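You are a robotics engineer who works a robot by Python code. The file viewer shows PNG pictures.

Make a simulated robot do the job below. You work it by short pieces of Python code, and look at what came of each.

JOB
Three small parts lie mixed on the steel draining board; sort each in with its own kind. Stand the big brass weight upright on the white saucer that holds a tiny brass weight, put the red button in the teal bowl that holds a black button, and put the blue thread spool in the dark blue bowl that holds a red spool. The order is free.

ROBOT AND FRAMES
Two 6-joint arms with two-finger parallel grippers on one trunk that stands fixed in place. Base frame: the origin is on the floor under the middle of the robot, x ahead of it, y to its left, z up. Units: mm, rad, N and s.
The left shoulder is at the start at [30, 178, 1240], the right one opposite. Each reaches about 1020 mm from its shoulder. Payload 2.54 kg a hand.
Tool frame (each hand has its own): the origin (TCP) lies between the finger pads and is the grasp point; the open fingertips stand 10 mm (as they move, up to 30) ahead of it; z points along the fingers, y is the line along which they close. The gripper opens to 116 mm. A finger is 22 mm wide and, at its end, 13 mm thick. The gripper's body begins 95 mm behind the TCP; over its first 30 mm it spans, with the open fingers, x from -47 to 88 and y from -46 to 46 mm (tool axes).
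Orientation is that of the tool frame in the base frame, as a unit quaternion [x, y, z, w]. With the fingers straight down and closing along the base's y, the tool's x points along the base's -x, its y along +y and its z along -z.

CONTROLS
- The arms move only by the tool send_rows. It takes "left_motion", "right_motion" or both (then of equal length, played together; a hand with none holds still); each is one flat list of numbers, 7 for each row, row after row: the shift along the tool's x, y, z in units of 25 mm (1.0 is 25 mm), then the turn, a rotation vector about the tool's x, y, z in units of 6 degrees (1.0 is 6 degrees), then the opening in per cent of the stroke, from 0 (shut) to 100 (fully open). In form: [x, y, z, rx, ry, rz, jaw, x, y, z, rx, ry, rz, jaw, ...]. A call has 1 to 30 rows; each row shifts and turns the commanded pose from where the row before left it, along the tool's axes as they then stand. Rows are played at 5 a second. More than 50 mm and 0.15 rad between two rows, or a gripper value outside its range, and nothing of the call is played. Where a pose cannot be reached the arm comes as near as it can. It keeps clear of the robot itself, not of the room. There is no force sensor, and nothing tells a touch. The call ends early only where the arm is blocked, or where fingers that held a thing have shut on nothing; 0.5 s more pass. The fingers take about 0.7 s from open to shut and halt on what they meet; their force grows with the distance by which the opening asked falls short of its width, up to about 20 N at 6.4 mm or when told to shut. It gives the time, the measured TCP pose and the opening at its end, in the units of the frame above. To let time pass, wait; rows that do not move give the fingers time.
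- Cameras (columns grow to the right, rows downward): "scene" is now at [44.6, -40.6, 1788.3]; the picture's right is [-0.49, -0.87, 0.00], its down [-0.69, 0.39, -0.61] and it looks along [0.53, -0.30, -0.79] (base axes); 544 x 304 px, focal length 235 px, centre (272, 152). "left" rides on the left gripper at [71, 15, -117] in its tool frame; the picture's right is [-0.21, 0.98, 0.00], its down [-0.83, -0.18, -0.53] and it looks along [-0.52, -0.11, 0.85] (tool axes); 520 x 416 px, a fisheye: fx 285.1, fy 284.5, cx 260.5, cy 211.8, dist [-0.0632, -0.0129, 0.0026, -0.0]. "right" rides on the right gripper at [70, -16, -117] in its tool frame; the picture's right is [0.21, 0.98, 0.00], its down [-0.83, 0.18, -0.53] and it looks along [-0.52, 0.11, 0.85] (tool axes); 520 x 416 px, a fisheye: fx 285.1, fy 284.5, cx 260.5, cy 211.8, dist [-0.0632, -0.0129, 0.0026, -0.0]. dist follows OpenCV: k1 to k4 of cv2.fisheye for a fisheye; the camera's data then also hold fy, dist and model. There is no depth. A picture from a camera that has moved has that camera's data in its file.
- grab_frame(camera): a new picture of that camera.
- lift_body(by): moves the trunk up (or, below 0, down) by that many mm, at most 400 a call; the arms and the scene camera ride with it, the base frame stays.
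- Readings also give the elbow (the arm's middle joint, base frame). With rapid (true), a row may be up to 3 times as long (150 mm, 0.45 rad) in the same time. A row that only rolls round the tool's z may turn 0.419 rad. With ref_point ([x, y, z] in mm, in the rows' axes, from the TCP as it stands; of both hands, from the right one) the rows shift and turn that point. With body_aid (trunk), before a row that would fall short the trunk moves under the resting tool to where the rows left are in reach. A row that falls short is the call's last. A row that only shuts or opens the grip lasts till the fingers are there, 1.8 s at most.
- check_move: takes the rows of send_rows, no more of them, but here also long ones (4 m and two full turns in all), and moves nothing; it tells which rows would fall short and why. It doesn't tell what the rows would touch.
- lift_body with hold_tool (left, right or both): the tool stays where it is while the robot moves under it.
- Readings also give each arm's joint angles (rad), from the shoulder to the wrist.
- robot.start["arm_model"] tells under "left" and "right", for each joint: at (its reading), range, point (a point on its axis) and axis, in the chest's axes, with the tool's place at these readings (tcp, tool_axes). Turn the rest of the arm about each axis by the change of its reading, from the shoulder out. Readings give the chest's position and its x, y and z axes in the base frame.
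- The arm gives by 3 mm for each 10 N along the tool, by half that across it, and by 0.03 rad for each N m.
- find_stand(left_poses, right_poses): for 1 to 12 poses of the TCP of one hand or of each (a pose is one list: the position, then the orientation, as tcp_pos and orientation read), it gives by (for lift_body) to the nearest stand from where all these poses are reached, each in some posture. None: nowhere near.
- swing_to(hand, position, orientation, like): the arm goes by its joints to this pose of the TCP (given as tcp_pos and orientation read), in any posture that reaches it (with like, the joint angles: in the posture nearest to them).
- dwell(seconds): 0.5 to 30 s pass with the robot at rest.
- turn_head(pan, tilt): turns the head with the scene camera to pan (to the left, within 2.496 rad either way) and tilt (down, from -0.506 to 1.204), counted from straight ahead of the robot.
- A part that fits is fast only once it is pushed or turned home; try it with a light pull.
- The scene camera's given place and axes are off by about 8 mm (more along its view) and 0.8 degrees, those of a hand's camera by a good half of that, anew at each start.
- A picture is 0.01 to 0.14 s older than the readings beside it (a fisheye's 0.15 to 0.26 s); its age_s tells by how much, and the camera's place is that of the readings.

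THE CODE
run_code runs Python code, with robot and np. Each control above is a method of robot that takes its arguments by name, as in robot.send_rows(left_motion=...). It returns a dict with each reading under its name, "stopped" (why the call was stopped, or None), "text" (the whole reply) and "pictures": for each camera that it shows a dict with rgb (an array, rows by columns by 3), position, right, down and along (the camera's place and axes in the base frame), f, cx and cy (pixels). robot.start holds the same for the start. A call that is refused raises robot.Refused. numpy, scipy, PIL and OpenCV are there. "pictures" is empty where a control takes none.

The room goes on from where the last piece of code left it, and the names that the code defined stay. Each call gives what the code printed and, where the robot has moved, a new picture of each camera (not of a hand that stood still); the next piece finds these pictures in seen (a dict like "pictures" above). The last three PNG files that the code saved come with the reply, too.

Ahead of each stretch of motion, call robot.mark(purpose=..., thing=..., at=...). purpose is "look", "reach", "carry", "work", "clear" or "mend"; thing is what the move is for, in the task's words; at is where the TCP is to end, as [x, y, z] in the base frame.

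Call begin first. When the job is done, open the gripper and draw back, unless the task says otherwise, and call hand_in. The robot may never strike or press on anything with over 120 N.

Request:
begin()

```text
The code runs in /workdir/runs/start0.
t: 0.0
left_tcp_pos: [494.1, 44.6, 1216.4]
left_orientation: [0.0, 1.0, 0.0, -0.001]
left_width: 116.1
left_joint angles: [-0.281, 0.223, 0.0, 1.963, 0.0, 1.569, 0.281]
left_elbow: [103.2, 155.7, 1586.0]
right_tcp_pos: [412.7, -266.3, 1181.6]
right_orientation: [0.0, 1.0, 0.0, -0.001]
right_width: 115.9
right_joint angles: [0.227, 0.03, 0.0, 2.114, 0.0, 1.569, -0.227]
right_elbow: [41.0, -182.2, 1592.9]
trunk travel left (down, up): [-288.0, 252.0]
chest position: [3.5, -0.6, 1241.9]
chest axes: [[1.0, 0.0, -0.0022], [0.0, 1.0, 0.0005], [0.0022, -0.0005, 1.0]]
head pan, tilt: [-0.511, 0.915]
at 0 s; pictures: scene, right, left
```

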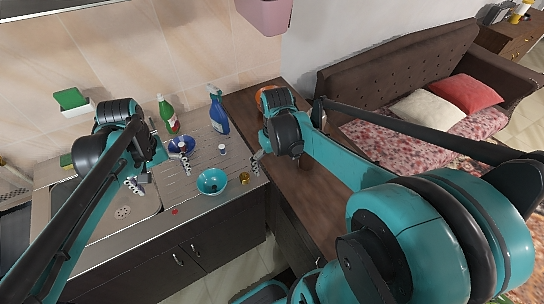

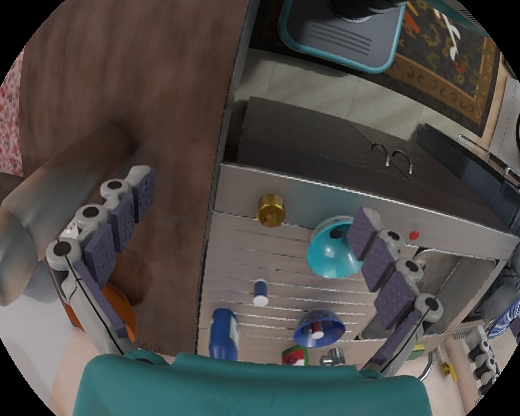

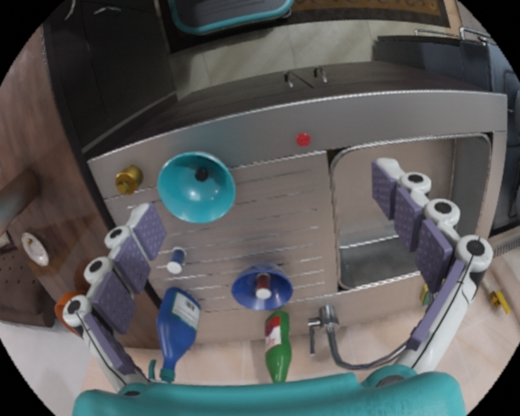

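```python
import numpy as np, cv2
from PIL import Image
S=robot.start
print(S.keys())
print(S['arm_model'])
for k,p in S['pictures'].items():
    print(k,{a:(b if a!='rgb' else b.shape) for a,b in p.items()})
def up(p,name,box=None,s=3):
    im=Image.fromarray(p['rgb'])
    if box: im=im.crop(box)
    im=im.resize((int(im.width*s),int(im.height*s)),Image.BICUBIC); im.save(name)
up(S['pictures']['scene'],'a.png',(100,60,350,240),5)
up(S['pictures']['left'],'b.png',None,2.6)
up(S['pictures']['right'],'c.png',None,2.6)
```

```text
dict_keys(['stopped', 'text', 't', 'left_tcp_pos', 'left_orientation', 'left_width', 'left_joint angles', 'left_elbow', 'right_tcp_pos', 'right_orientation', 'right_width', 'right_joint angles', 'right_elbow', 'trunk travel left (down, up)', 'chest position', 'chest axes', 'head pan, tilt', 'pictures', 'arm_model'])
{'left': {'at': [-0.28152, 0.2234, 0.0, 1.96419, -0.00035, 1.56957, 0.28152], 'range': [[-2.25147, 2.25147], [-0.90757, 1.46608], [0.0, 0.0], [0.48869, 2.9147], [-2.86234, 2.86234], [-2.00713, 2.00713], [-3.00197, 3.00197]], 'point': [[27.7, 178.6, -166.5], [27.3, 178.7, -2.7], [49.7, 172.2, 100.8], [101.8, 157.1, 342.3], [391.7, 73.3, 217.8], [487.7, 45.5, 218.0], [488.0, 45.5, 153.0]], 'axis': [[-0.0022, 0.0005, 1.0], [0.0, 0.0, 0.0], [0.0, 0.0, 0.0], [0.0, 0.0, 0.0], [-0.9606, 0.2778, -0.0022], [0.2778, 0.9606, 0.0005], [-0.0035, 0.0005, 1.0]], 'slides': [False, False, False, False, False, False, False], 'tcp': [488.6, 45.4, -27.0], 'tool_axes': [[-1.0, 0.0001, -0.0035], [0.0001, 1.0, -0.0005], [0.0035, -0.0005, -1.0]]}, 'right': {'at': [0.22689, 0.02897, 0.0, 2.11324, 0.00017, 1.56957, -0.22689], 'range': [[-2.25147, 2.25147], [-0.90757, 1.46608], [0.0, 0.0], [0.48869, 2.9147], [-2.86234, 2.86234], [-2.00713, 2.00713], [-3.00197,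 3.00197]], 'point': [[27.7, -177.6, -166.3], [27.3, -177.5, -2.6], [30.1, -178.2, 103.5], [36.5, -179.7, 350.9], [309.3, -242.6, 183.1], [406.7, -265.1, 183.3], [406.9, -265.2, 118.3]], 'axis': [[0.0022, -0.0005, -1.0], [0.0, 0.0, 0.0], [0.0, 0.0, 0.0], [0.0, 0.0, 0.0], [0.9744, -0.2249, 0.0022], [0.2249, 0.9744, 0.0002], [0.0034, -0.0006, -1.0]], 'slides': [False, False, False, False, False, False, False], 'tcp': [407.5, -265.3, -61.7], 'tool_axes': [[-1.0, 0.0, -0.0034], [0.0, 1.0, -0.0006], [0.0034, -0.0006, -1.0]]}}
scene {'position': array([  44.6,  -40.6, 1788.3]), 'right': array([-4.900e-01, -8.717e-01,  6.000e-04]), 'down': array([-0.6915,  0.3883, -0.6091]), 'along': array([ 0.5307, -0.2989, -0.7931]), 'f': 235.0, 'cx': 272.0, 'cy': 152.0, 'age_s': 0.041, 'rgb': (304, 544, 3)}
right {'position': array([ 341.8, -282.9, 1298.8]), 'right': array([-0.2143,  0.9768,  0.0012]), 'down': array([0.827 , 0.1809, 0.5323]), 'along': array([ 0.5197,  0.115 , -0.8465]), 'f': 285.1, 'cx': 260.5, 'cy': 211.8, 'fy': 284.5, 'dist': array([-0.0632, -0.0129,  0.0026, -0.    ]), 'model': 'fisheye', 'age_s': 0.193, 'rgb': (416, 520, 3)}
left {'position': array([ 423.1,   57.2, 1334.2]), 'right': array([0.2145, 0.9768, 0.0011]), 'down': array([ 0.8271, -0.1822,  0.5317]), 'along': array([ 0.5196, -0.1131, -0.847 ]), 'f': 285.1, 'cx': 260.5, 'cy': 211.8, 'fy': 284.5, 'dist': array([-0.0632, -0.0129,  0.0026, -0.    ]), 'model': 'fisheye', 'age_s': 0.216, 'rgb': (416, 520, 3)}
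at 0 s; pictures: a.png, b.png, c.png
```

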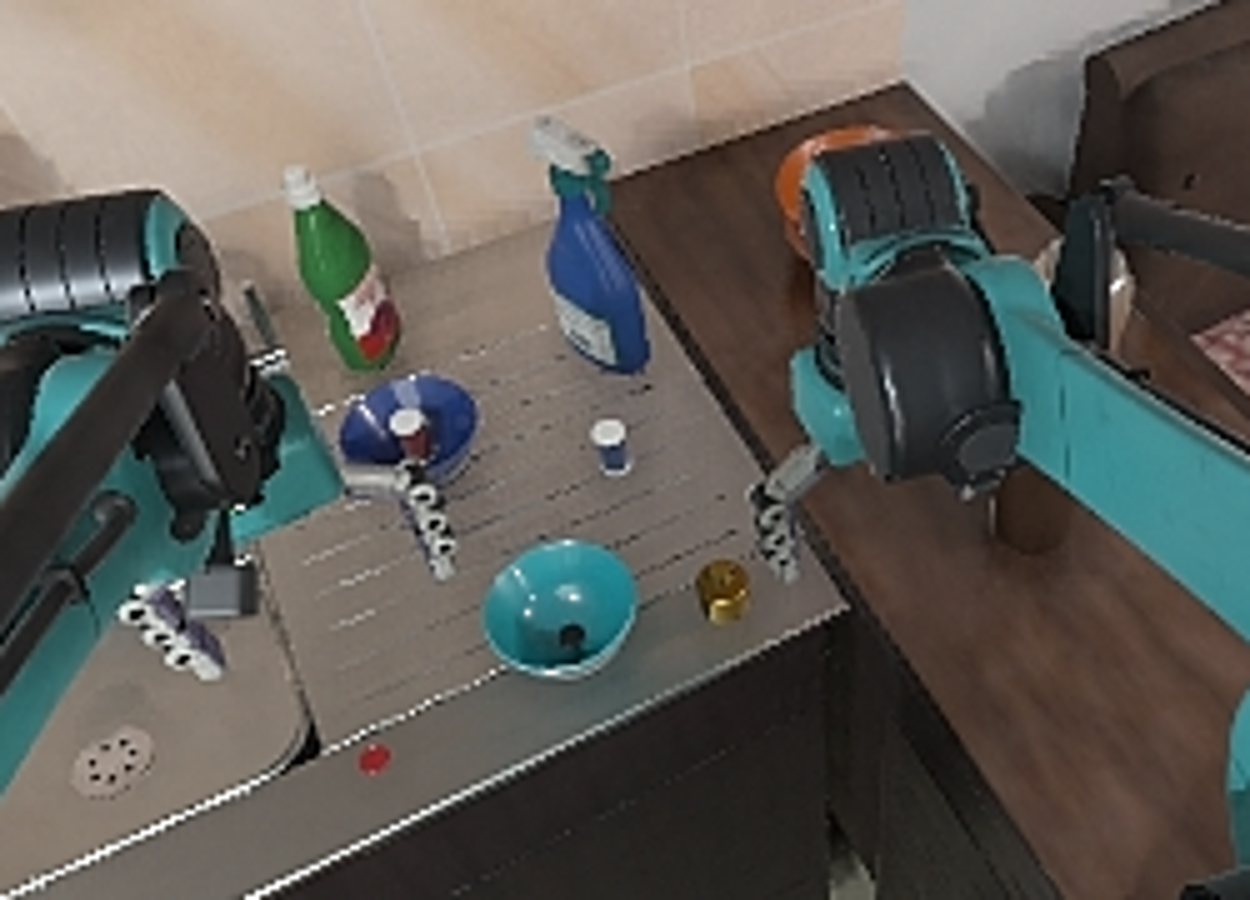

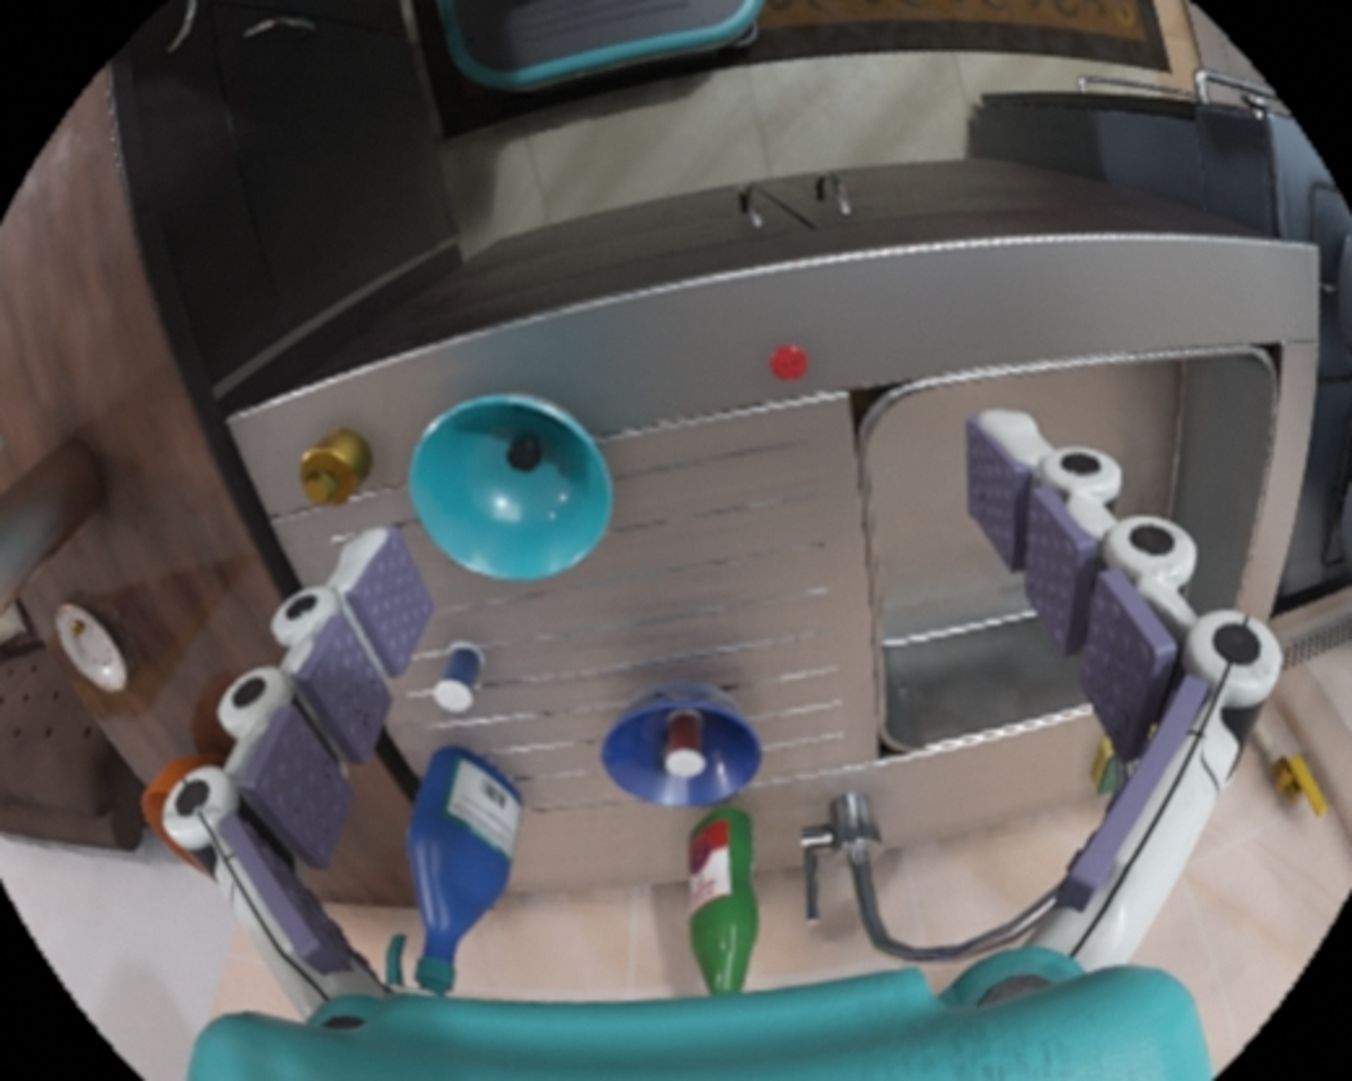

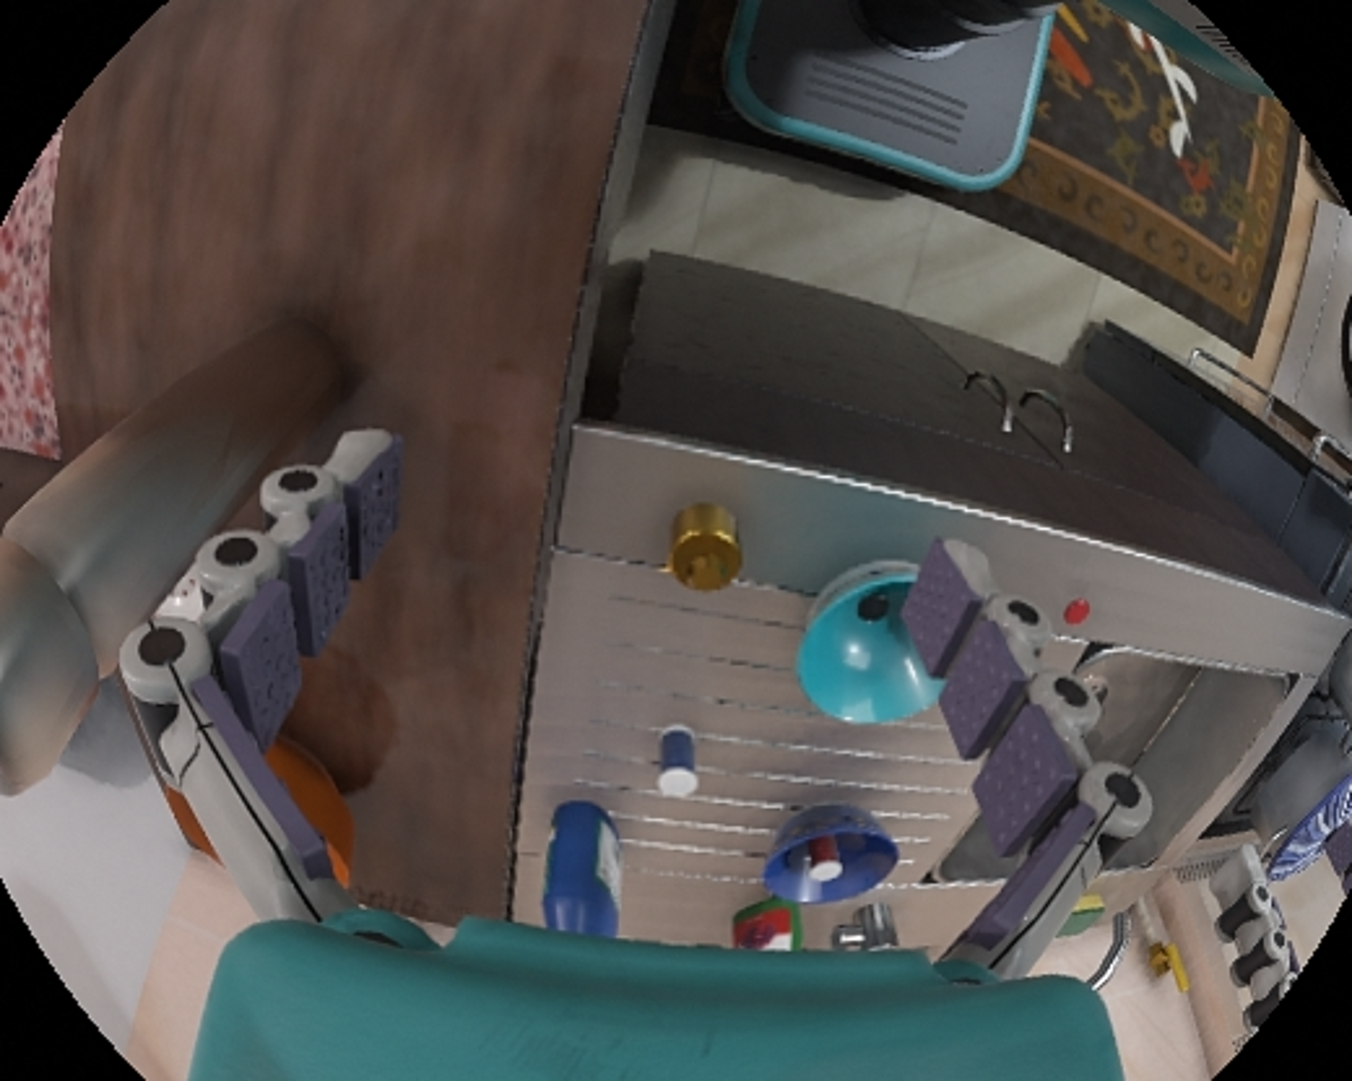

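```python
from scipy.spatial.transform import Rotation as R
def ray(p,u,v):
    if p.get('model')=='fisheye':
        K=np.array([[p['f'],0,p['cx']],[0,p['fy'],p['cy']],[0,0,1]])
        xd=(u-p['cx'])/p['f']; yd=(v-p['cy'])/p['fy']; td=np.hypot(xd,yd); k=p['dist']; t=td
        for i in range(30):
            f=t*(1+k[0]*t**2+k[1]*t**4+k[2]*t**6+k[3]*t**8)-td
            df=1+3*k[0]*t**2+5*k[1]*t**4+7*k[2]*t**6+9*k[3]*t**8
            t-=f/df
        s=np.sin(t)/max(td,1e-9)
        d=np.array([xd*s,yd*s,np.cos(t)])
    else:
        d=np.array([(u-p['cx'])/p['f'],(v-p['cy'])/p['f'],1.])
    w=d[0]*np.array(p['right'])+d[1]*np.array(p['down'])+d[2]*np.array(p['along'])
    return np.array(p['position'],float),w/np.linalg.norm(w)
def proj(p,X):
    d=np.array(X,float)-p['position']; x,y,z=d@p['right'],d@p['down'],d@p['along']
    if p.get('model')=='fisheye':
        r=np.hypot(x,y); t=np.arctan2(r,z); k=p['dist']
        td=t*(1+k[0]*t**2+k[1]*t**4+k[2]*t**6+k[3]*t**8)
        return np.array([p['cx']+p['f']*td*x/max(r,1e-9),p['cy']+p['fy']*td*y/max(r,1e-9)])
    return np.array([p['cx']+p['f']*x/z,p['cy']+p['f']*y/z])
def tri(obs):
    A=np.zeros((3,3));b=np.zeros(3);rs=[]
    for p,u,v in obs:
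        o,d=ray(p,u,v);M=np.eye(3)-np.outer(d,d);A+=M;b+=M@o;rs.append((o,M))
    X=np.linalg.solve(A,b)
    return X.round(1),[round(float(np.linalg.norm(M@(X-o))),1) for o,M in rs]
def onz(p,u,v,z):
    o,d=ray(p,u,v);return (o+d*(z-o[2])/d[2]).round(1)
P0=S['pictures'];sc,L,Rr=P0['scene'],P0['left'],P0['right']
def a(u,v): return (sc,100+u/5-.5,60+v/5-.5)
def b(u,v): return (L,u/2.6-.5,v/2.6-.5)
def c(u,v): return (Rr,u/2.6-.5,v/2.6-.5)
print('button',tri([a(374,759),b(789,362),c(1076,611)]),tri([b(789,362),c(1076,611)]))
print('spool top',tri([a(608,432),b(454,695),c(678,781)]),tri([b(454,695),c(678,781)]))
print('redspool top',tri([a(407,422),b(684,762),c(825,867)]))
print('black button',tri([a(571,636),b(524,454),c(873,606)]))
print('weight knob',tri([a(722,573),b(320,488),c(706,574)]))
print('corner',tri([a(846,607),b(230,420),c(575,425)]))
print('sink corner',tri([a(320,750),b(851,392)]))
up(L,'a.png',(0,150,110,330),7)
up(Rr,'b.png',(0,100,180,340),5)
up(sc,'c.png',(220,60,380,200),7)
```

```text
button (array([582.6, 104.8, 876.5]), [10.0, 9.1, 5.3]) (array([578.4,  95.4, 884.6]), [4.0, 4.0])
spool top (array([ 757. , -184.1,  940.5]), [12.6, 6.3, 7.5]) (array([ 756.5, -191.1,  940. ]), [2.2, 2.2])
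redspool top (array([867.7, -25.9, 933.6]), [13.7, 9.4, 4.8])
black button (array([601.5, -78.9, 892.9]), [12.7, 8.2, 7.5])
weight knob (array([ 567.5, -208.8,  942.8]), [10.8, 4.9, 8.1])
corner (array([ 511.1, -297.8,  896.3]), [11.3, 4.2, 9.8])
sink corner (array([587.5, 135.2, 919.2]), [7.3, 7.3])
at 0 s; pictures: a.png, b.png, c.png
```

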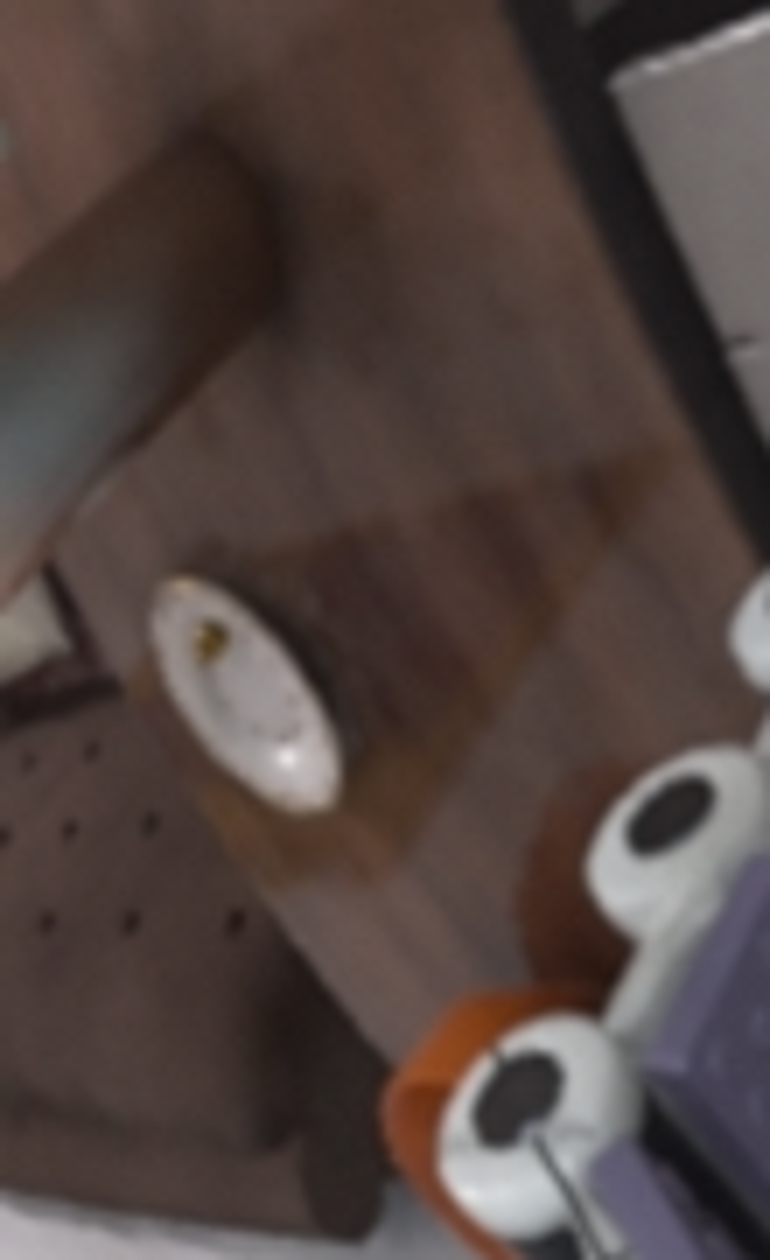

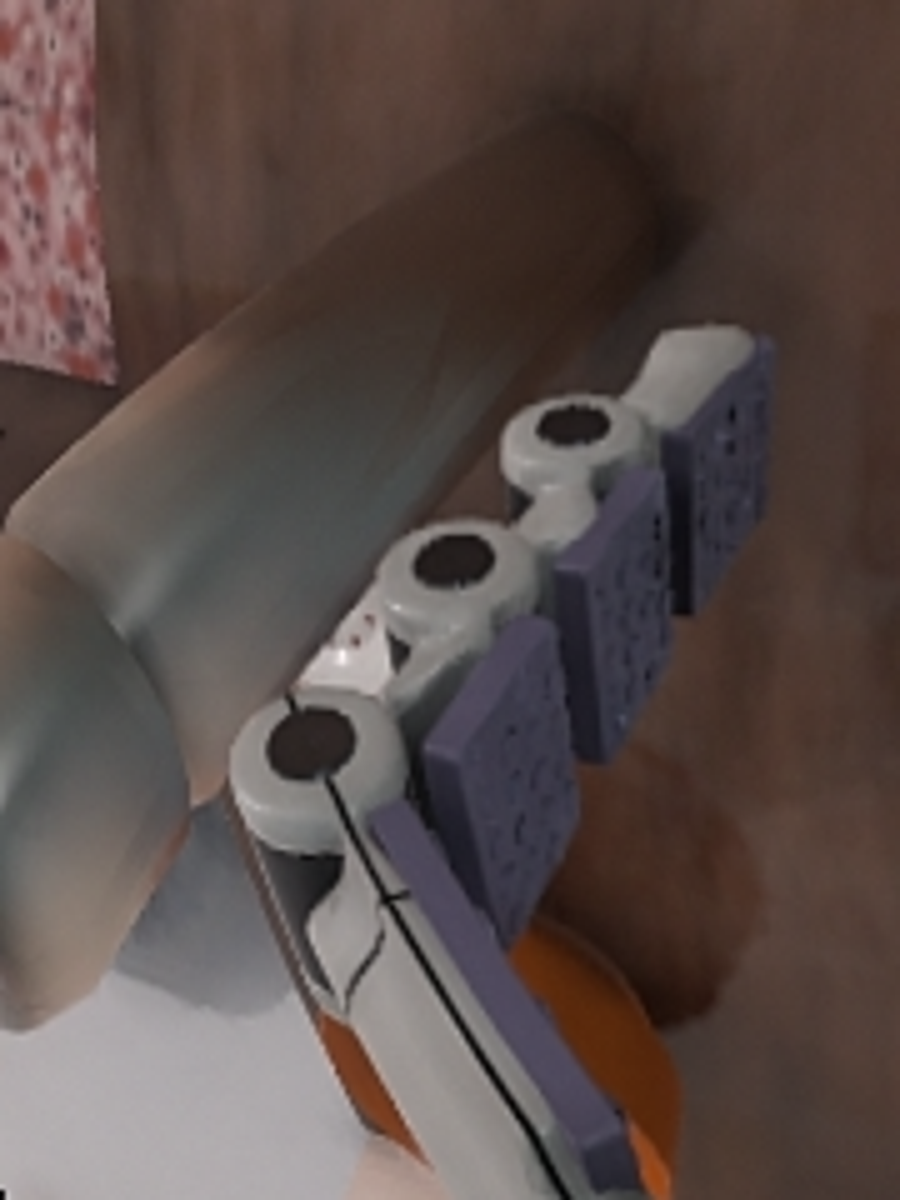

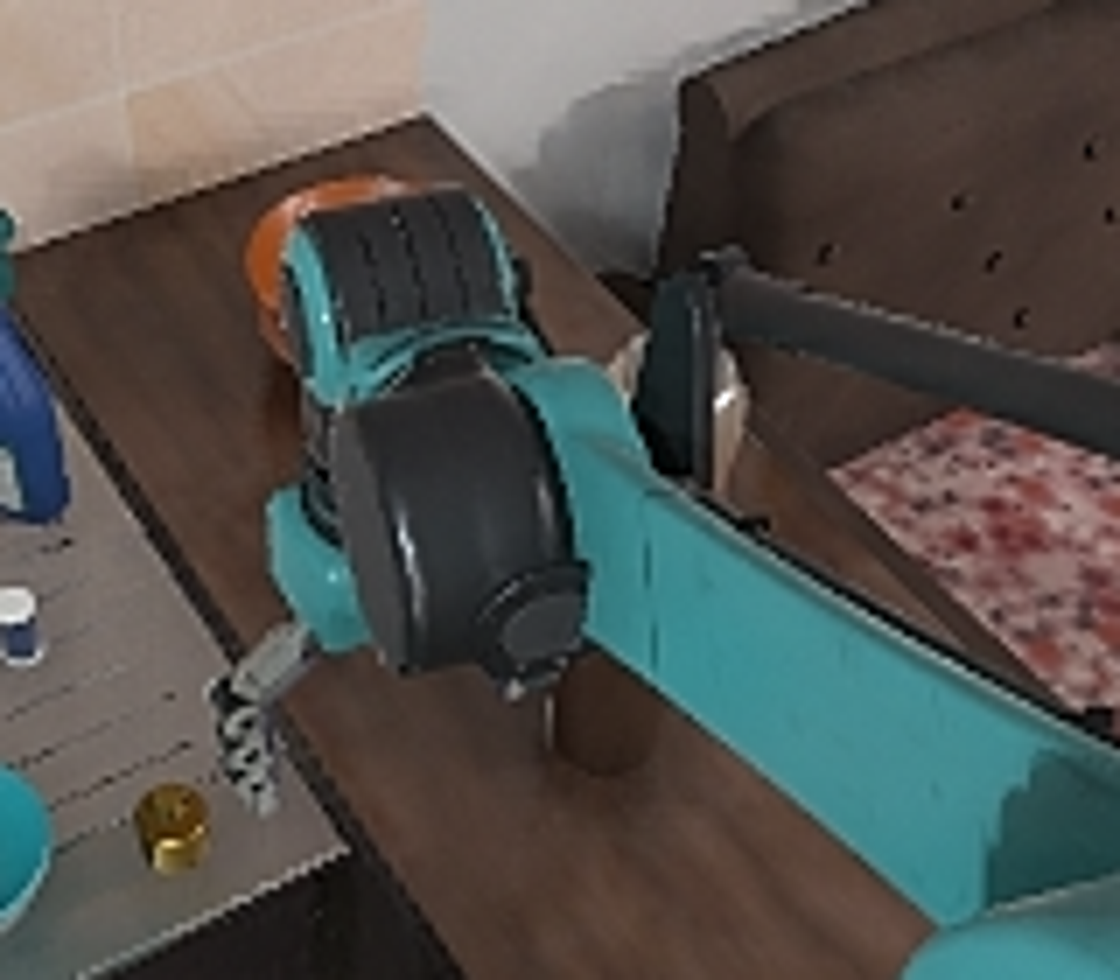

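```python
def Lz(u,v): return (L,u/7-.5,150+v/7-.5)
def Rz(u,v): return (Rr,u/5-.5,100+v/5-.5)
def Sz(u,v): return (sc,220+u/7-.5,60+v/7-.5)
for z in (870,890,910):
    print(z,'saucer',onz(*Lz(245,695),z),'tiny',onz(*Lz(212,640),z),'ends',onz(*Lz(175,578),z),onz(*Lz(320,812),z),'R saucer',onz(*Rz(345,655),z))
    print('  flask base',onz(*Lz(270,230),z),onz(*Rz(640,150),z),onz(*Sz(600,775),z))
print('far corner',onz(*Sz(428,115),890),onz(*a(610,185),890))
print('flask top',tri([Sz(680,385),Rz(20,920)]))
print('spray top',tri([a(570,150),b(430,1000)]), 'spray base', onz(*a(615,360),890), onz(*c(580,815),890))
print('green base',onz(*a(370,355),890),onz(*b(720,825),890))
for z in (930,950):
  print('teal rim',[onz(*b(*q),z) for q in [(410,480),(612,495),(510,395),(520,580)]])
  print('teal rim',[onz(*a(*q),z) for q in [(484,615),(637,600),(560,675),(560,540)]])
  print('blue rim',[onz(*b(*q),z) for q in [(602,755),(762,755),(682,698),(682,807)]])
  print('blue rim',[onz(*c(*q),z) for q in [(764,880),(898,858),(828,832),(832,902)]])
```

```text
870 saucer [ 689.9 -706.7  870. ] tiny [ 659.7 -706.8  870. ] ends [ 626.2 -708.4  870. ] [ 757.2 -706.5  870. ] R saucer [ 751.  -650.7  870. ]
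  flask base [ 508.6 -515.2  870. ] [ 492.8 -478.2  870. ] [ 490.3 -469.   870. ]
890 saucer [ 678.4 -673.8  890. ] tiny [ 649.5 -673.9  890. ] ends [ 617.4 -675.4  890. ] [ 742.8 -673.6  890. ] R saucer [ 731.9 -633.5  890. ]
  flask base [ 504.9 -490.6  890. ] [ 485.8 -469.1  890. ] [ 480.6 -459.7  890. ]
910 saucer [ 666.9 -640.8  910. ] tiny [ 639.3 -641.   910. ] ends [ 608.7 -642.4  910. ] [ 728.4 -640.7  910. ] R saucer [ 712.8 -616.4  910. ]
  flask base [ 501.2 -465.9  910. ] [ 478.7 -460.   910. ] [ 470.9 -450.4  910. ]
far corner [1154.9 -729.   890. ] [1150.3 -321.8  890. ]
flask top (array([ 506.2, -473.3, 1210.6]), [7.8, 7.8])
spray top (array([ 890.4, -231.3, 1144.5]), [5.3, 5.3]) spray base [ 887.2 -221.6  890. ] [ 887.8 -254.2  890. ]
green base [1018.1   -2.9  890. ] [1018.1  -30.8  890. ]
teal rim [array([ 580.7, -153.2,  930. ]), array([621.6, -28. , 930. ]), array([543. , -70.2, 930. ]), array([ 669.9, -105.7,  930. ])]
teal rim [array([633.8,  -8.8, 930. ]), array([ 584.5, -126.2,  930. ]), array([549.8, -44.6, 930. ]), array([674.1, -90.9, 930. ])]
blue rim [array([848.1, -99.3, 930. ]), array([876.3,  27.6, 930. ]), array([797.9, -22. , 930. ]), array([929.7, -50.5, 930. ])]
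blue rim [array([902.5, -78.5, 930. ]), array([853.6,  38.7, 930. ]), array([818.1, -47. , 930. ]), array([937.9,   4.4, 930. ])]
teal rim [array([ 572.9, -142.8,  950. ]), array([611.7, -23.8, 950. ]), array([537.1, -63.9, 950. ]), array([657.7, -97.6, 950. ])]
teal rim [array([620. ,  -9.6, 950. ]), array([ 571.9, -124.2,  950. ]), array([538.1, -44.6, 950. ]), array([659.4, -89.8, 950. ])]
blue rim [array([827.1, -91.6, 950. ]), array([853.9,  29. , 950. ]), array([779.3, -18.1, 950. ]), array([904.6, -45.2, 950. ])]
blue rim [array([872.1, -89.6, 950. ]), array([825.9,  21.2, 950. ]), array([792.3, -59.8, 950. ]), array([905.5, -11.2, 950. ])]
at 0 s; pictures: none, as the robot has not moved
```

```python
from scipy.spatial.transform import Slerp
from scipy.interpolate import CubicSpline, PchipInterpolator
last=dict(S)
CMD={h:[np.array(S[h+'_tcp_pos'],float),R.from_quat(S[h+'_orientation']),100.] for h in('left','right')}
def mkrows(h,poses,start=None):
    p,r,j=start or CMD[h];rows=[]
    for P,Q,J in poses:
        t=r.inv().apply(np.array(P)-p)/25; w=(r.inv()*Q).as_rotvec()/np.radians(6)
        rows+= [float(x) for x in list(t)+list(w)+[np.clip(J,0,100)]]
        p,r=np.array(P,float),Q
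    return rows
def path(h,wps,v=38,w=0.11,nmin=2,start=None):
    # smooth path through waypoints (pos,rot,jaw)
    pts=[tuple(start or CMD[h])]+[(np.array(P,float),Q,J) for P,Q,J in wps]
    s=[0]
    for A,B in zip(pts,pts[1:]):
        s.append(s[-1]+max(np.linalg.norm(B[0]-A[0])/v,(A[1].inv()*B[1]).magnitude()/w,1e-3))
    s=np.array(s);cs=PchipInterpolator(s,np.array([p[0] for p in pts]));sl=Slerp(s,R.concatenate([p[1] for p in pts]))
    n=max(nmin,int(np.ceil(s[-1]+2)))
    while True:
        vel=np.minimum(1,np.minimum(np.arange(1,n+1),np.arange(n,0,-1))/3.);u=np.minimum(np.cumsum(vel)/vel.sum()*s[-1],s[-1])
        out=[(cs(x),sl(x),float(np.interp(x,s,[p[2] for p in pts]))) for x in u]
        al=[pts[0]]+out
        if all(np.linalg.norm(B[0]-A[0])<48 and (A[1].inv()*B[1]).magnitude()<0.145 for A,B in zip(al,al[1:])): return out
        n+=1
def show(r,h):
    print('t',r['t'],'stopped',r['stopped'],h,r[h+'_tcp_pos'],r[h+'_orientation'],'w',r[h+'_width'],'q',r[h+'_joint angles'],'chest',r['chest position'])
    print('  cmd',CMD[h][0].round(1),'rot err',(R.from_quat(r[h+'_orientation'])*CMD[h][1].inv()).as_rotvec().round(4))
def play(h,poses):
    global last
    for i in range(0,len(poses),30):
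        ch=poses[i:i+30]
        r=robot.send_rows(**{h+'_motion':mkrows(h,ch)})
        CMD[h]=[np.array(ch[-1][0],float),ch[-1][1],ch[-1][2]];last=r;show(r,h)
        if r['stopped']: print(r['text']);break
    return r
def chk(h,poses):
    if len(poses)>30: poses=[poses[int(round(i))] for i in np.linspace(0,len(poses)-1,30)]
    print(robot.check_move(**{h+'_motion':mkrows(h,poses)})['text'])
DOWN=R.from_quat([0,1,0,0])
def ori(yaw,tilt,roll=0):
    return R.from_euler('z',yaw,degrees=True)*R.from_euler('y',-tilt,degrees=True)*DOWN*R.from_euler('z',roll,degrees=True)
print(ori(0,30).as_matrix().round(2))
VIEWS={'L0':(L,S),'R0':(Rr,S),'S0':(sc,S)}
def snap(cam,name):
    r=robot.grab_frame(camera=cam);VIEWS[name]=(r['pictures'][cam],r if 'left_tcp_pos' in r else last);return r['pictures'][cam]
pp=path('left',[([579,98,1010],DOWN,42)])
chk('left',pp)
robot.mark(purpose='reach',thing='red button',at=[579,98,920])
r=play('left',pp)
print(r['text'])
up(snap('left','L1'),'a.png',None,2.6);up(snap('right','R1'),'b.png',(300,130,520,380),5);up(snap('scene','S1'),'c.png',(100,80,350,260),5)
```

```text
[[-0.87  0.    0.5 ]
 [ 0.    1.    0.  ]
 [-0.5   0.   -0.87]]
every row is in reach
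t 3.0 stopped None left [577.6, 97.1, 1007.7] [0.0, 1.0, 0.001, 0.001] w 49.2 q [-0.147, 0.742, 0.0, 2.438, -0.002, 1.567, 0.147] chest [4.0, -0.4, 1241.9]
  cmd [ 579.   98. 1010.] rot err [ 0.002 -0.002  0.   ]
t: 3.0
left_tcp_pos: [577.6, 97.1, 1007.7]
left_orientation: [0.0, 1.0, 0.001, 0.001]
left_width: 49.2
left_joint angles: [-0.147, 0.742, 0.0, 2.438, -0.002, 1.567, 0.147]
left_elbow: [267.3, 143.3, 1498.3]
right_tcp_pos: [412.5, -265.9, 1181.6]
right_orientation: [0.0, 1.0, 0.0, -0.001]
right_width: 115.9
right_joint angles: [0.227, 0.028, 0.0, 2.112, 0.0, 1.571, -0.227]
right_elbow: [38.4, -181.5, 1593.4]
left joints allow a turn about the tool's z of: [3.142, -2.793]
trunk travel left (down, up): [-288.0, 252.0]
chest position: [4.0, -0.4, 1241.9]
chest axes: [[1.0, 0.0, -0.0026], [0.0, 1.0, 0.0003], [0.0026, -0.0003, 1.0]]
head pan, tilt: [-0.511, 0.915]
at 3 s; pictures: scene, left, a.png, b.png, c.png
```

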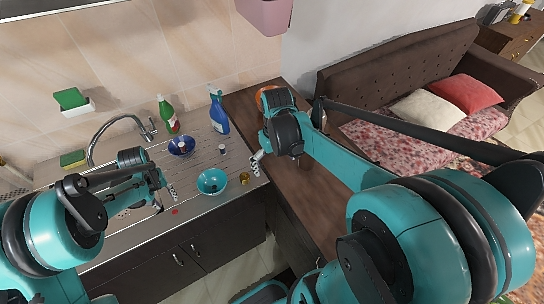

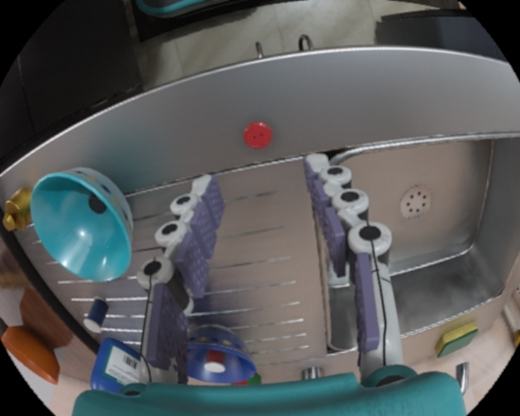

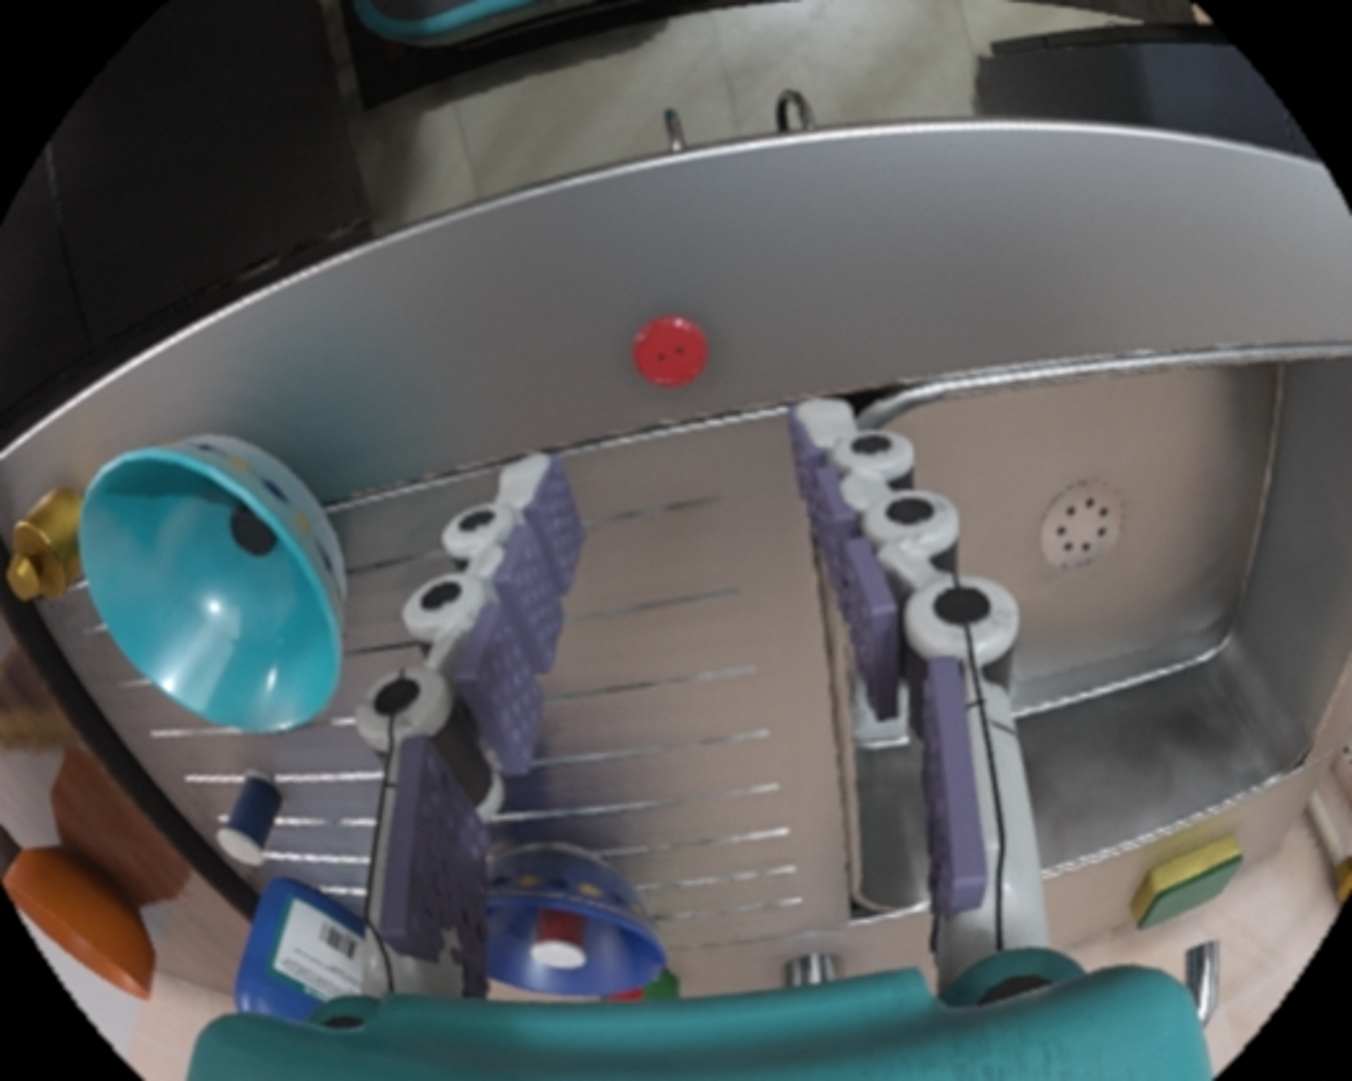

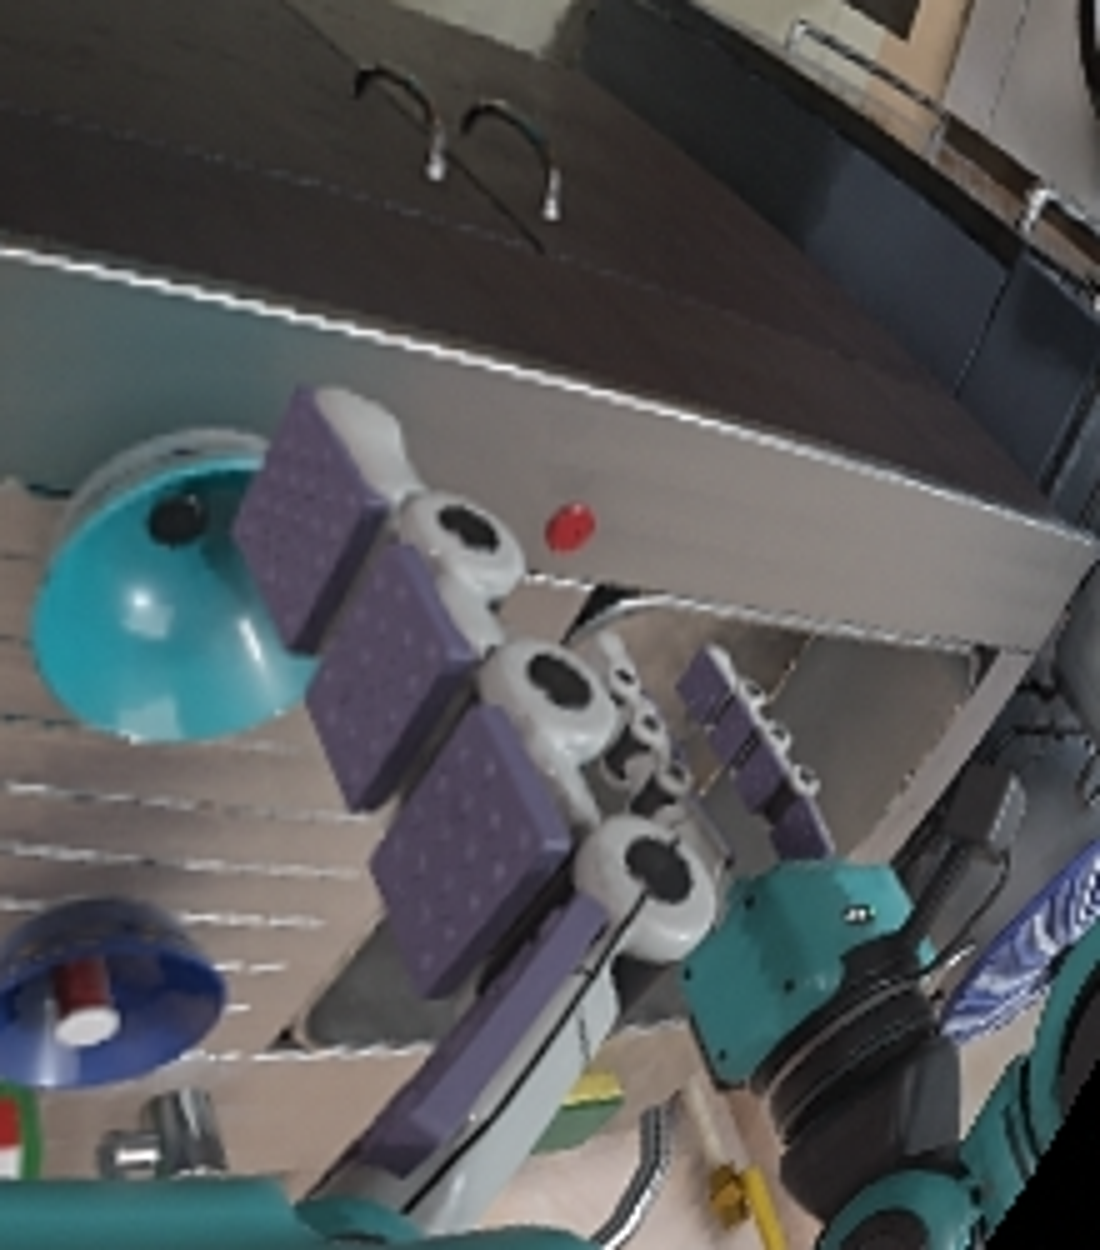

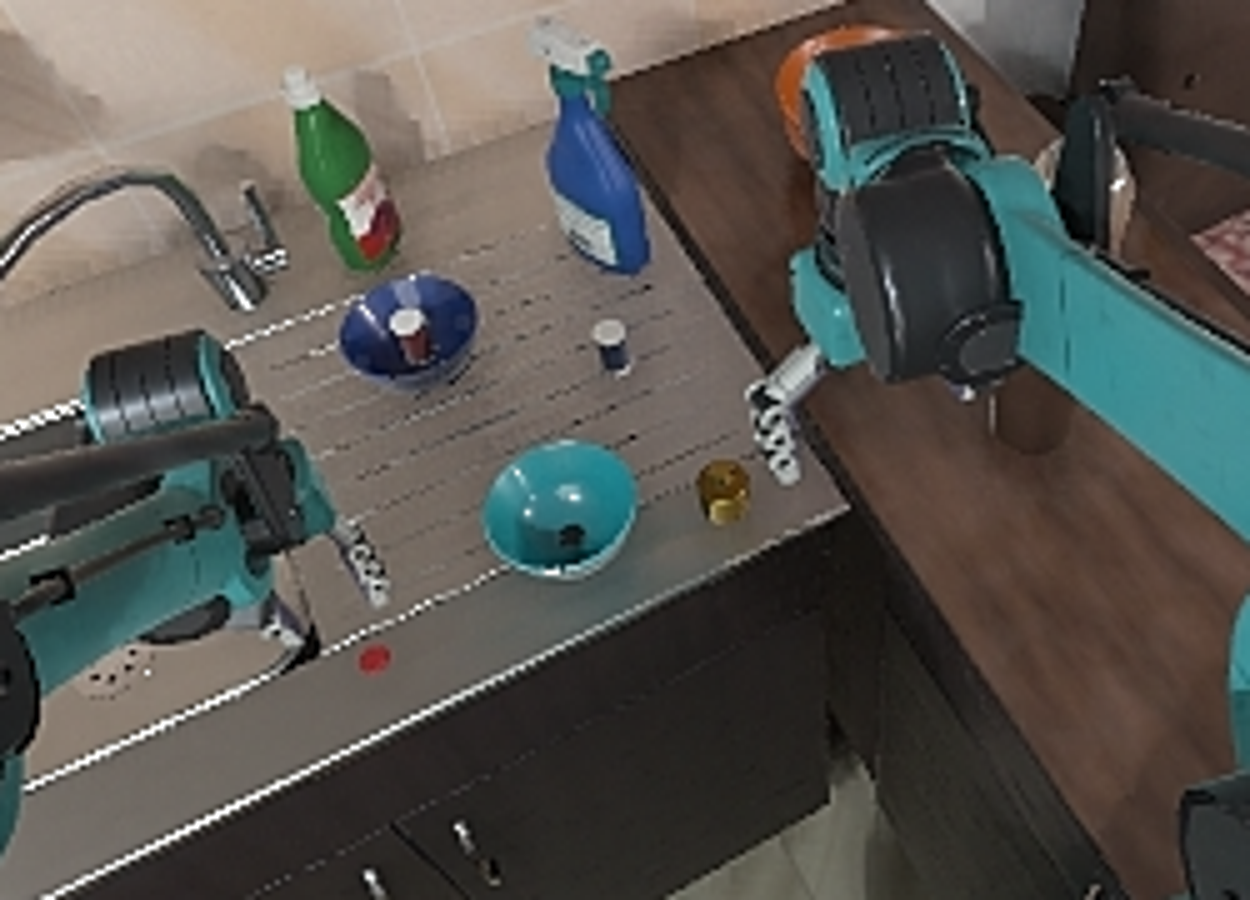

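```python
from scipy.optimize import least_squares
from scipy import ndimage as ndi
def blob(p,u,v,rad=14,tol=None):
    im=cv2.resize(p['rgb'].astype(np.float32),None,fx=4,fy=4,interpolation=cv2.INTER_CUBIC)
    U,V=int((u+.5)*4),int((v+.5)*4);r=rad*4
    x0,y0=max(U-r,0),max(V-r,0);w=im[y0:V+r,x0:U+r]
    c0=im[V-3:V+4,U-3:U+4].reshape(-1,3).mean(0)
    d=np.linalg.norm(w-c0,axis=2);m=d<(tol or 55);l,_=ndi.label(m);m=ndi.binary_fill_holes(l==l[V-y0,U-x0])
    ys,xs=np.nonzero(m);return (xs.mean()+x0+.5)/4-.5,(ys.mean()+y0+.5)/4-.5,2*np.sqrt(m.sum()/np.pi)/4
OBS=[];FO=[]
def add(view,name,u,v,s=2.6,o=(0,0),ref=False,**k):
    u,v=o[0]+u/s-.5,o[1]+v/s-.5
    if ref:
        u2,v2,d=blob(VIEWS[view][0],u,v,**k)
        if np.hypot(u2-u,v2-v)<1.5: u,v=u2,v2
        else: print('no refine',view,name,u2-u,v2-v)
    OBS.append((view,name,u,v))
def addf(view,neg,pos,s=2.6):
    for sg,l in((-1,neg),(1,pos)):
        for i,q in enumerate(l):
            if q is None: continue
            u,v=q[0]/s-.5,q[1]/s-.5;u2,v2,d=blob(VIEWS[view][0],u,v,tol=70)
            if np.hypot(u2-u,v2-v)<1.5:u,v=u2,v2
            else: print('no refine finger',view,sg,i)
            FO.append((view,sg,i,u,v))
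for n,q in dict(button=(789,362),black=(524,454),spool=(454,695),rspool=(684,762)).items(): add('L0',n,*q,ref=True)
for n,q in dict(knob=(318,489),sinkb=(878,759),sinkf=(851,392),corner=(230,420)).items(): add('L0',n,*q)
for n,q in dict(button=(671,352),spool=(241,845),rspool=(558,954)).items(): add('L1',n,*q,ref=True,rad=20)
for n,q in dict(knob=(22,578),sinkb=(850,919),black=(255,528)).items(): add('L1',n,*q)
for n,q in dict(button=(1076,611),black=(873,606),spool=(678,781),rspool=(825,867)).items(): add('R0',n,*q,ref=True,tol=40)
for n,q in dict(knob=(706,574),corner=(575,425),sinkb=(924,882),sinkf=(1089,642)).items(): add('R0',n,*q)
for n,q in dict(button=(374,660),black=(571,536),spool=(609,332),rspool=(407,323)).items(): add('S1',n,*q,s=5,o=(100,80),ref=True,tol=40)
for n,q in dict(corner=(847,508),sinkf=(320,650)).items(): add('S1',n,*q,s=5,o=(100,80))
addf('L0',[(301,607),(249,692),(192,798)],[(1080,463),(1152,540),(1237,645)])
addf('L1',[(476,521),(441,596),(397,696)],[(870,445),(909,511),(962,605)])
addf('R0',[(298,481),(235,551),(161,647)],[(1022,613),(1070,691),(1122,790)])
def camof(view): return {'L':'left','R':'right','S':'scene'}[view[0]]
def corr(p,e):
    M=np.array([p['right'],p['down'],p['along']]).T
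    q=dict(p);q['position']=p['position']+M@e[:3];M2=M@R.from_rotvec(e[3:]/1000).as_matrix()
    q['right'],q['down'],q['along']=M2.T;return q
def tool(view):
    h=camof(view);r=VIEWS[view][1];return np.array(r[h+'_tcp_pos']),R.from_quat(r[h+'_orientation']),r[h+'_width']
def BA(verbose=True):
    global E,PT,VE
    names=sorted({o[1] for o in OBS if sum(1 for k in OBS if k[1]==o[1])>1});fv=sorted({f[0] for f in FO});vs=sorted({o[0] for o in OBS})
    X0=[tri([(VIEWS[v][0],u,w) for v,n,u,w in OBS if n==nm])[0] for nm in names]
    x0=np.r_[np.zeros(18),np.ravel(X0),np.zeros(6*len(vs)),[11,11,11],np.ravel([[tool(v)[2]/2+12,-10,tool(v)[2]/2+12,-30,tool(v)[2]/2+12,-50] for v in fv])]
    def unpack(x):
        E=dict(zip(['left','right','scene'],x[:18].reshape(3,6)));i=18
        PT=dict(zip(names,x[i:i+3*len(names)].reshape(-1,3)));i+=3*len(names)
        VE=dict(zip(vs,x[i:i+6*len(vs)].reshape(-1,6)));i+=6*len(vs)
        fx=x[i:i+3];i+=3;F=dict(zip(fv,x[i:].reshape(-1,3,2)));return E,PT,VE,fx,F
    def res(x):
        E,PT,VE,fx,F=unpack(x);out=[]
        C={v:corr(VIEWS[v][0],E[camof(v)]+VE[v]) for v in vs}
        for v,n,u,w in OBS:
            out+=list((proj(C[v],PT[n])-[u,w])/.5) if n in PT else [0,0]
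        C2={v:corr(VIEWS[v][0],E[camof(v)]) for v in fv}
        for v,sg,i,u,w in FO:
            P,Q,W=tool(v);out+=list((proj(C2[v],P+Q.apply([fx[i],sg*F[v][i,0],F[v][i,1]]))-[u,w])/.6)
        # the last joint's offset from the pad is the same at all openings
        d=np.array([F[v][0,0]-tool(v)[2]/2 for v in fv]);out+=list((d-d.mean())/.7)
        for i in (0,1):
            d=np.array([np.linalg.norm(F[v][i]-F[v][i+1]) for v in fv]);out+=list((d-d.mean())/.2)
        out+=list((fx-11)/2)
        for h in E: out+=list(E[h]/(np.array([5,5,8,8,8,8])*(1 if h=='scene' else .6)))
        for v in vs: out+=list(VE[v]/np.array([.5,.5,.5,1.2,1.2,1.2]))
        return np.array(out)
    s=least_squares(res,x0,loss='soft_l1');E,PT,VE,fx,F=unpack(s.x)
    sd=unpack(np.sqrt(np.diag(np.linalg.pinv(s.jac.T@s.jac))))
    if verbose:
        for h in E: print(h,E[h].round(1),sd[0][h].round(1))
        for n in PT: print(n,PT[n].round(1),sd[1][n].round(1))
        print(fx.round(1),{v:(F[v].round(1).tolist(),tool(v)[2]) for v in F})
        rr=s.fun[:2*len(OBS)].reshape(-1,2)*.5
        print('big res',[(o[:2],r.round(1)) for o,r in zip(OBS,rr) if np.linalg.norm(r)>1],'rms',rr.std())
def CV(view): return corr(VIEWS[view][0],E[camof(view)]+VE.get(view,0))
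BA()
def intool(view,u,v,x=11,s=2.6,o=(0,0)):
    P,Q,W=tool(view);oo,d=ray(corr(VIEWS[view][0],E[camof(view)]),o[0]+u/s-.5,o[1]+v/s-.5);oo=Q.inv().apply(oo-P);d=Q.inv().apply(d);return (oo+d*(x-oo[0])/d[0]).round(1)
print(intool('L1',555,454),intool('L1',790,406),intool('L1',585,533,-11),intool('L0',398,527),intool('L0',968,419),intool('L0',434,606,-11),intool('L0',968,505,-11))
print(VIEWS['L1'][1]['text'])
```

```text
no refine L0 black 2.3390171070540475 -5.043618294457218
no refine L1 spool 1.8048289585611883 1.675552922590839
no refine R0 black 3.7111232894911836 -0.6345655639696872
no refine R0 rspool 0.3910256410256352 1.943181818181813
no refine S1 black -0.09076994434136054 2.151808905380335
no refine finger R0 1 2
left [-0.2 -1.7  1.  -6.4  6.3 -5.6] [0.7 2.4 3.6 4.2 4.5 1.6]
right [  1.7  -2.1 -10.3   0.2   6.    3.4] [0.7 2.6 4.1 4.  4.  1.6]
scene [ 2.3 -2.3  0.7  3.8 10.1 -0.8] [5.3 5.  5.6 5.1 5.4 4.9]
black [598.3 -81.4 900. ] [2.4 1.5 4.1]
button [572.9  96.3 899.4] [2.4 1.1 4.7]
corner [ 514.  -304.6  888.2] [2.7 1.5 5.1]
knob [ 567.9 -211.9  944.3] [2.5 1.3 4.1]
rspool [856.9 -29.4 948.8] [3.4 1.7 4.6]
sinkb [949.5 133.3 898.5] [5.4 2.2 5.3]
sinkf [602.  133.8 892.3] [3.1 1.7 5.4]
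spool [ 757.7 -187.3  942.2] [2.8 1.6 4.4]
[11.  10.5  9.8] {'L0': ([[72.6, -13.9], [72.9, -38.2], [73.7, -62.6]], 116.1), 'L1': ([[38.9, 6.2], [39.5, -18.1], [40.4, -42.5]], 49.2), 'R0': ([[72.8, -13.9], [73.9, -38.2], [75.1, -62.5]], 115.9)}
big res [(('R0', 'spool'), array([-0., -1.])), (('R0', 'rspool'), array([0.3, 1.6]))] rms 0.34461264982011663
[ 11.  -25.   30.2] [11.  27.1 31.4] [-11.  -24.4  31.9] [ 11.  -60.3  11.2] [11.  58.2 11.1] [-11.  -61.   12.5] [-11.   59.   14.8]
t: 3.0
left_tcp_pos: [577.6, 97.1, 1007.7]
left_orientation: [0.0, 1.0, 0.001, 0.001]
left_width: 49.2
left_joint angles: [-0.147, 0.742, 0.0, 2.438, -0.002, 1.567, 0.147]
left_elbow: [267.3, 143.3, 1498.3]
right_tcp_pos: [412.5, -265.9, 1181.6]
right_orientation: [0.0, 1.0, 0.0, -0.001]
right_width: 115.9
right_joint angles: [0.227, 0.028, 0.0, 2.112, 0.0, 1.571, -0.227]
right_elbow: [38.4, -181.5, 1593.4]
left joints allow a turn about the tool's z of: [3.142, -2.793]
trunk travel left (down, up): [-288.0, 252.0]
chest position: [4.0, -0.4, 1241.9]
chest axes: [[1.0, 0.0, -0.0026], [0.0, 1.0, 0.0003], [0.0026, -0.0003, 1.0]]
head pan, tilt: [-0.511, 0.915]
at 3 s; pictures: none, as the robot has not moved
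```

```python
robot.mark(purpose='reach',thing='red button',at=[573,96,927])
r=play('left',path('left',[([574,97,950],DOWN,35)],v=25))
up(snap('left','L2'),'a.png',None,2.6);up(snap('right','R2'),'b.png',(380,200,480,300),10);up(snap('scene','S2'),'c.png',(140,170,220,240),12)
```

```text
t 4.4 stopped None left [573.1, 96.8, 948.4] [0.0, 1.0, 0.001, 0.0] w 40.8 q [-0.148, 0.869, 0.0, 2.574, -0.002, 1.569, 0.147] chest [3.8, 0.4, 1243.0]
  cmd [574.  97. 950.] rot err [0.002 0.    0.   ]
at 4 s; pictures: scene, left, a.png, b.png, c.png
```

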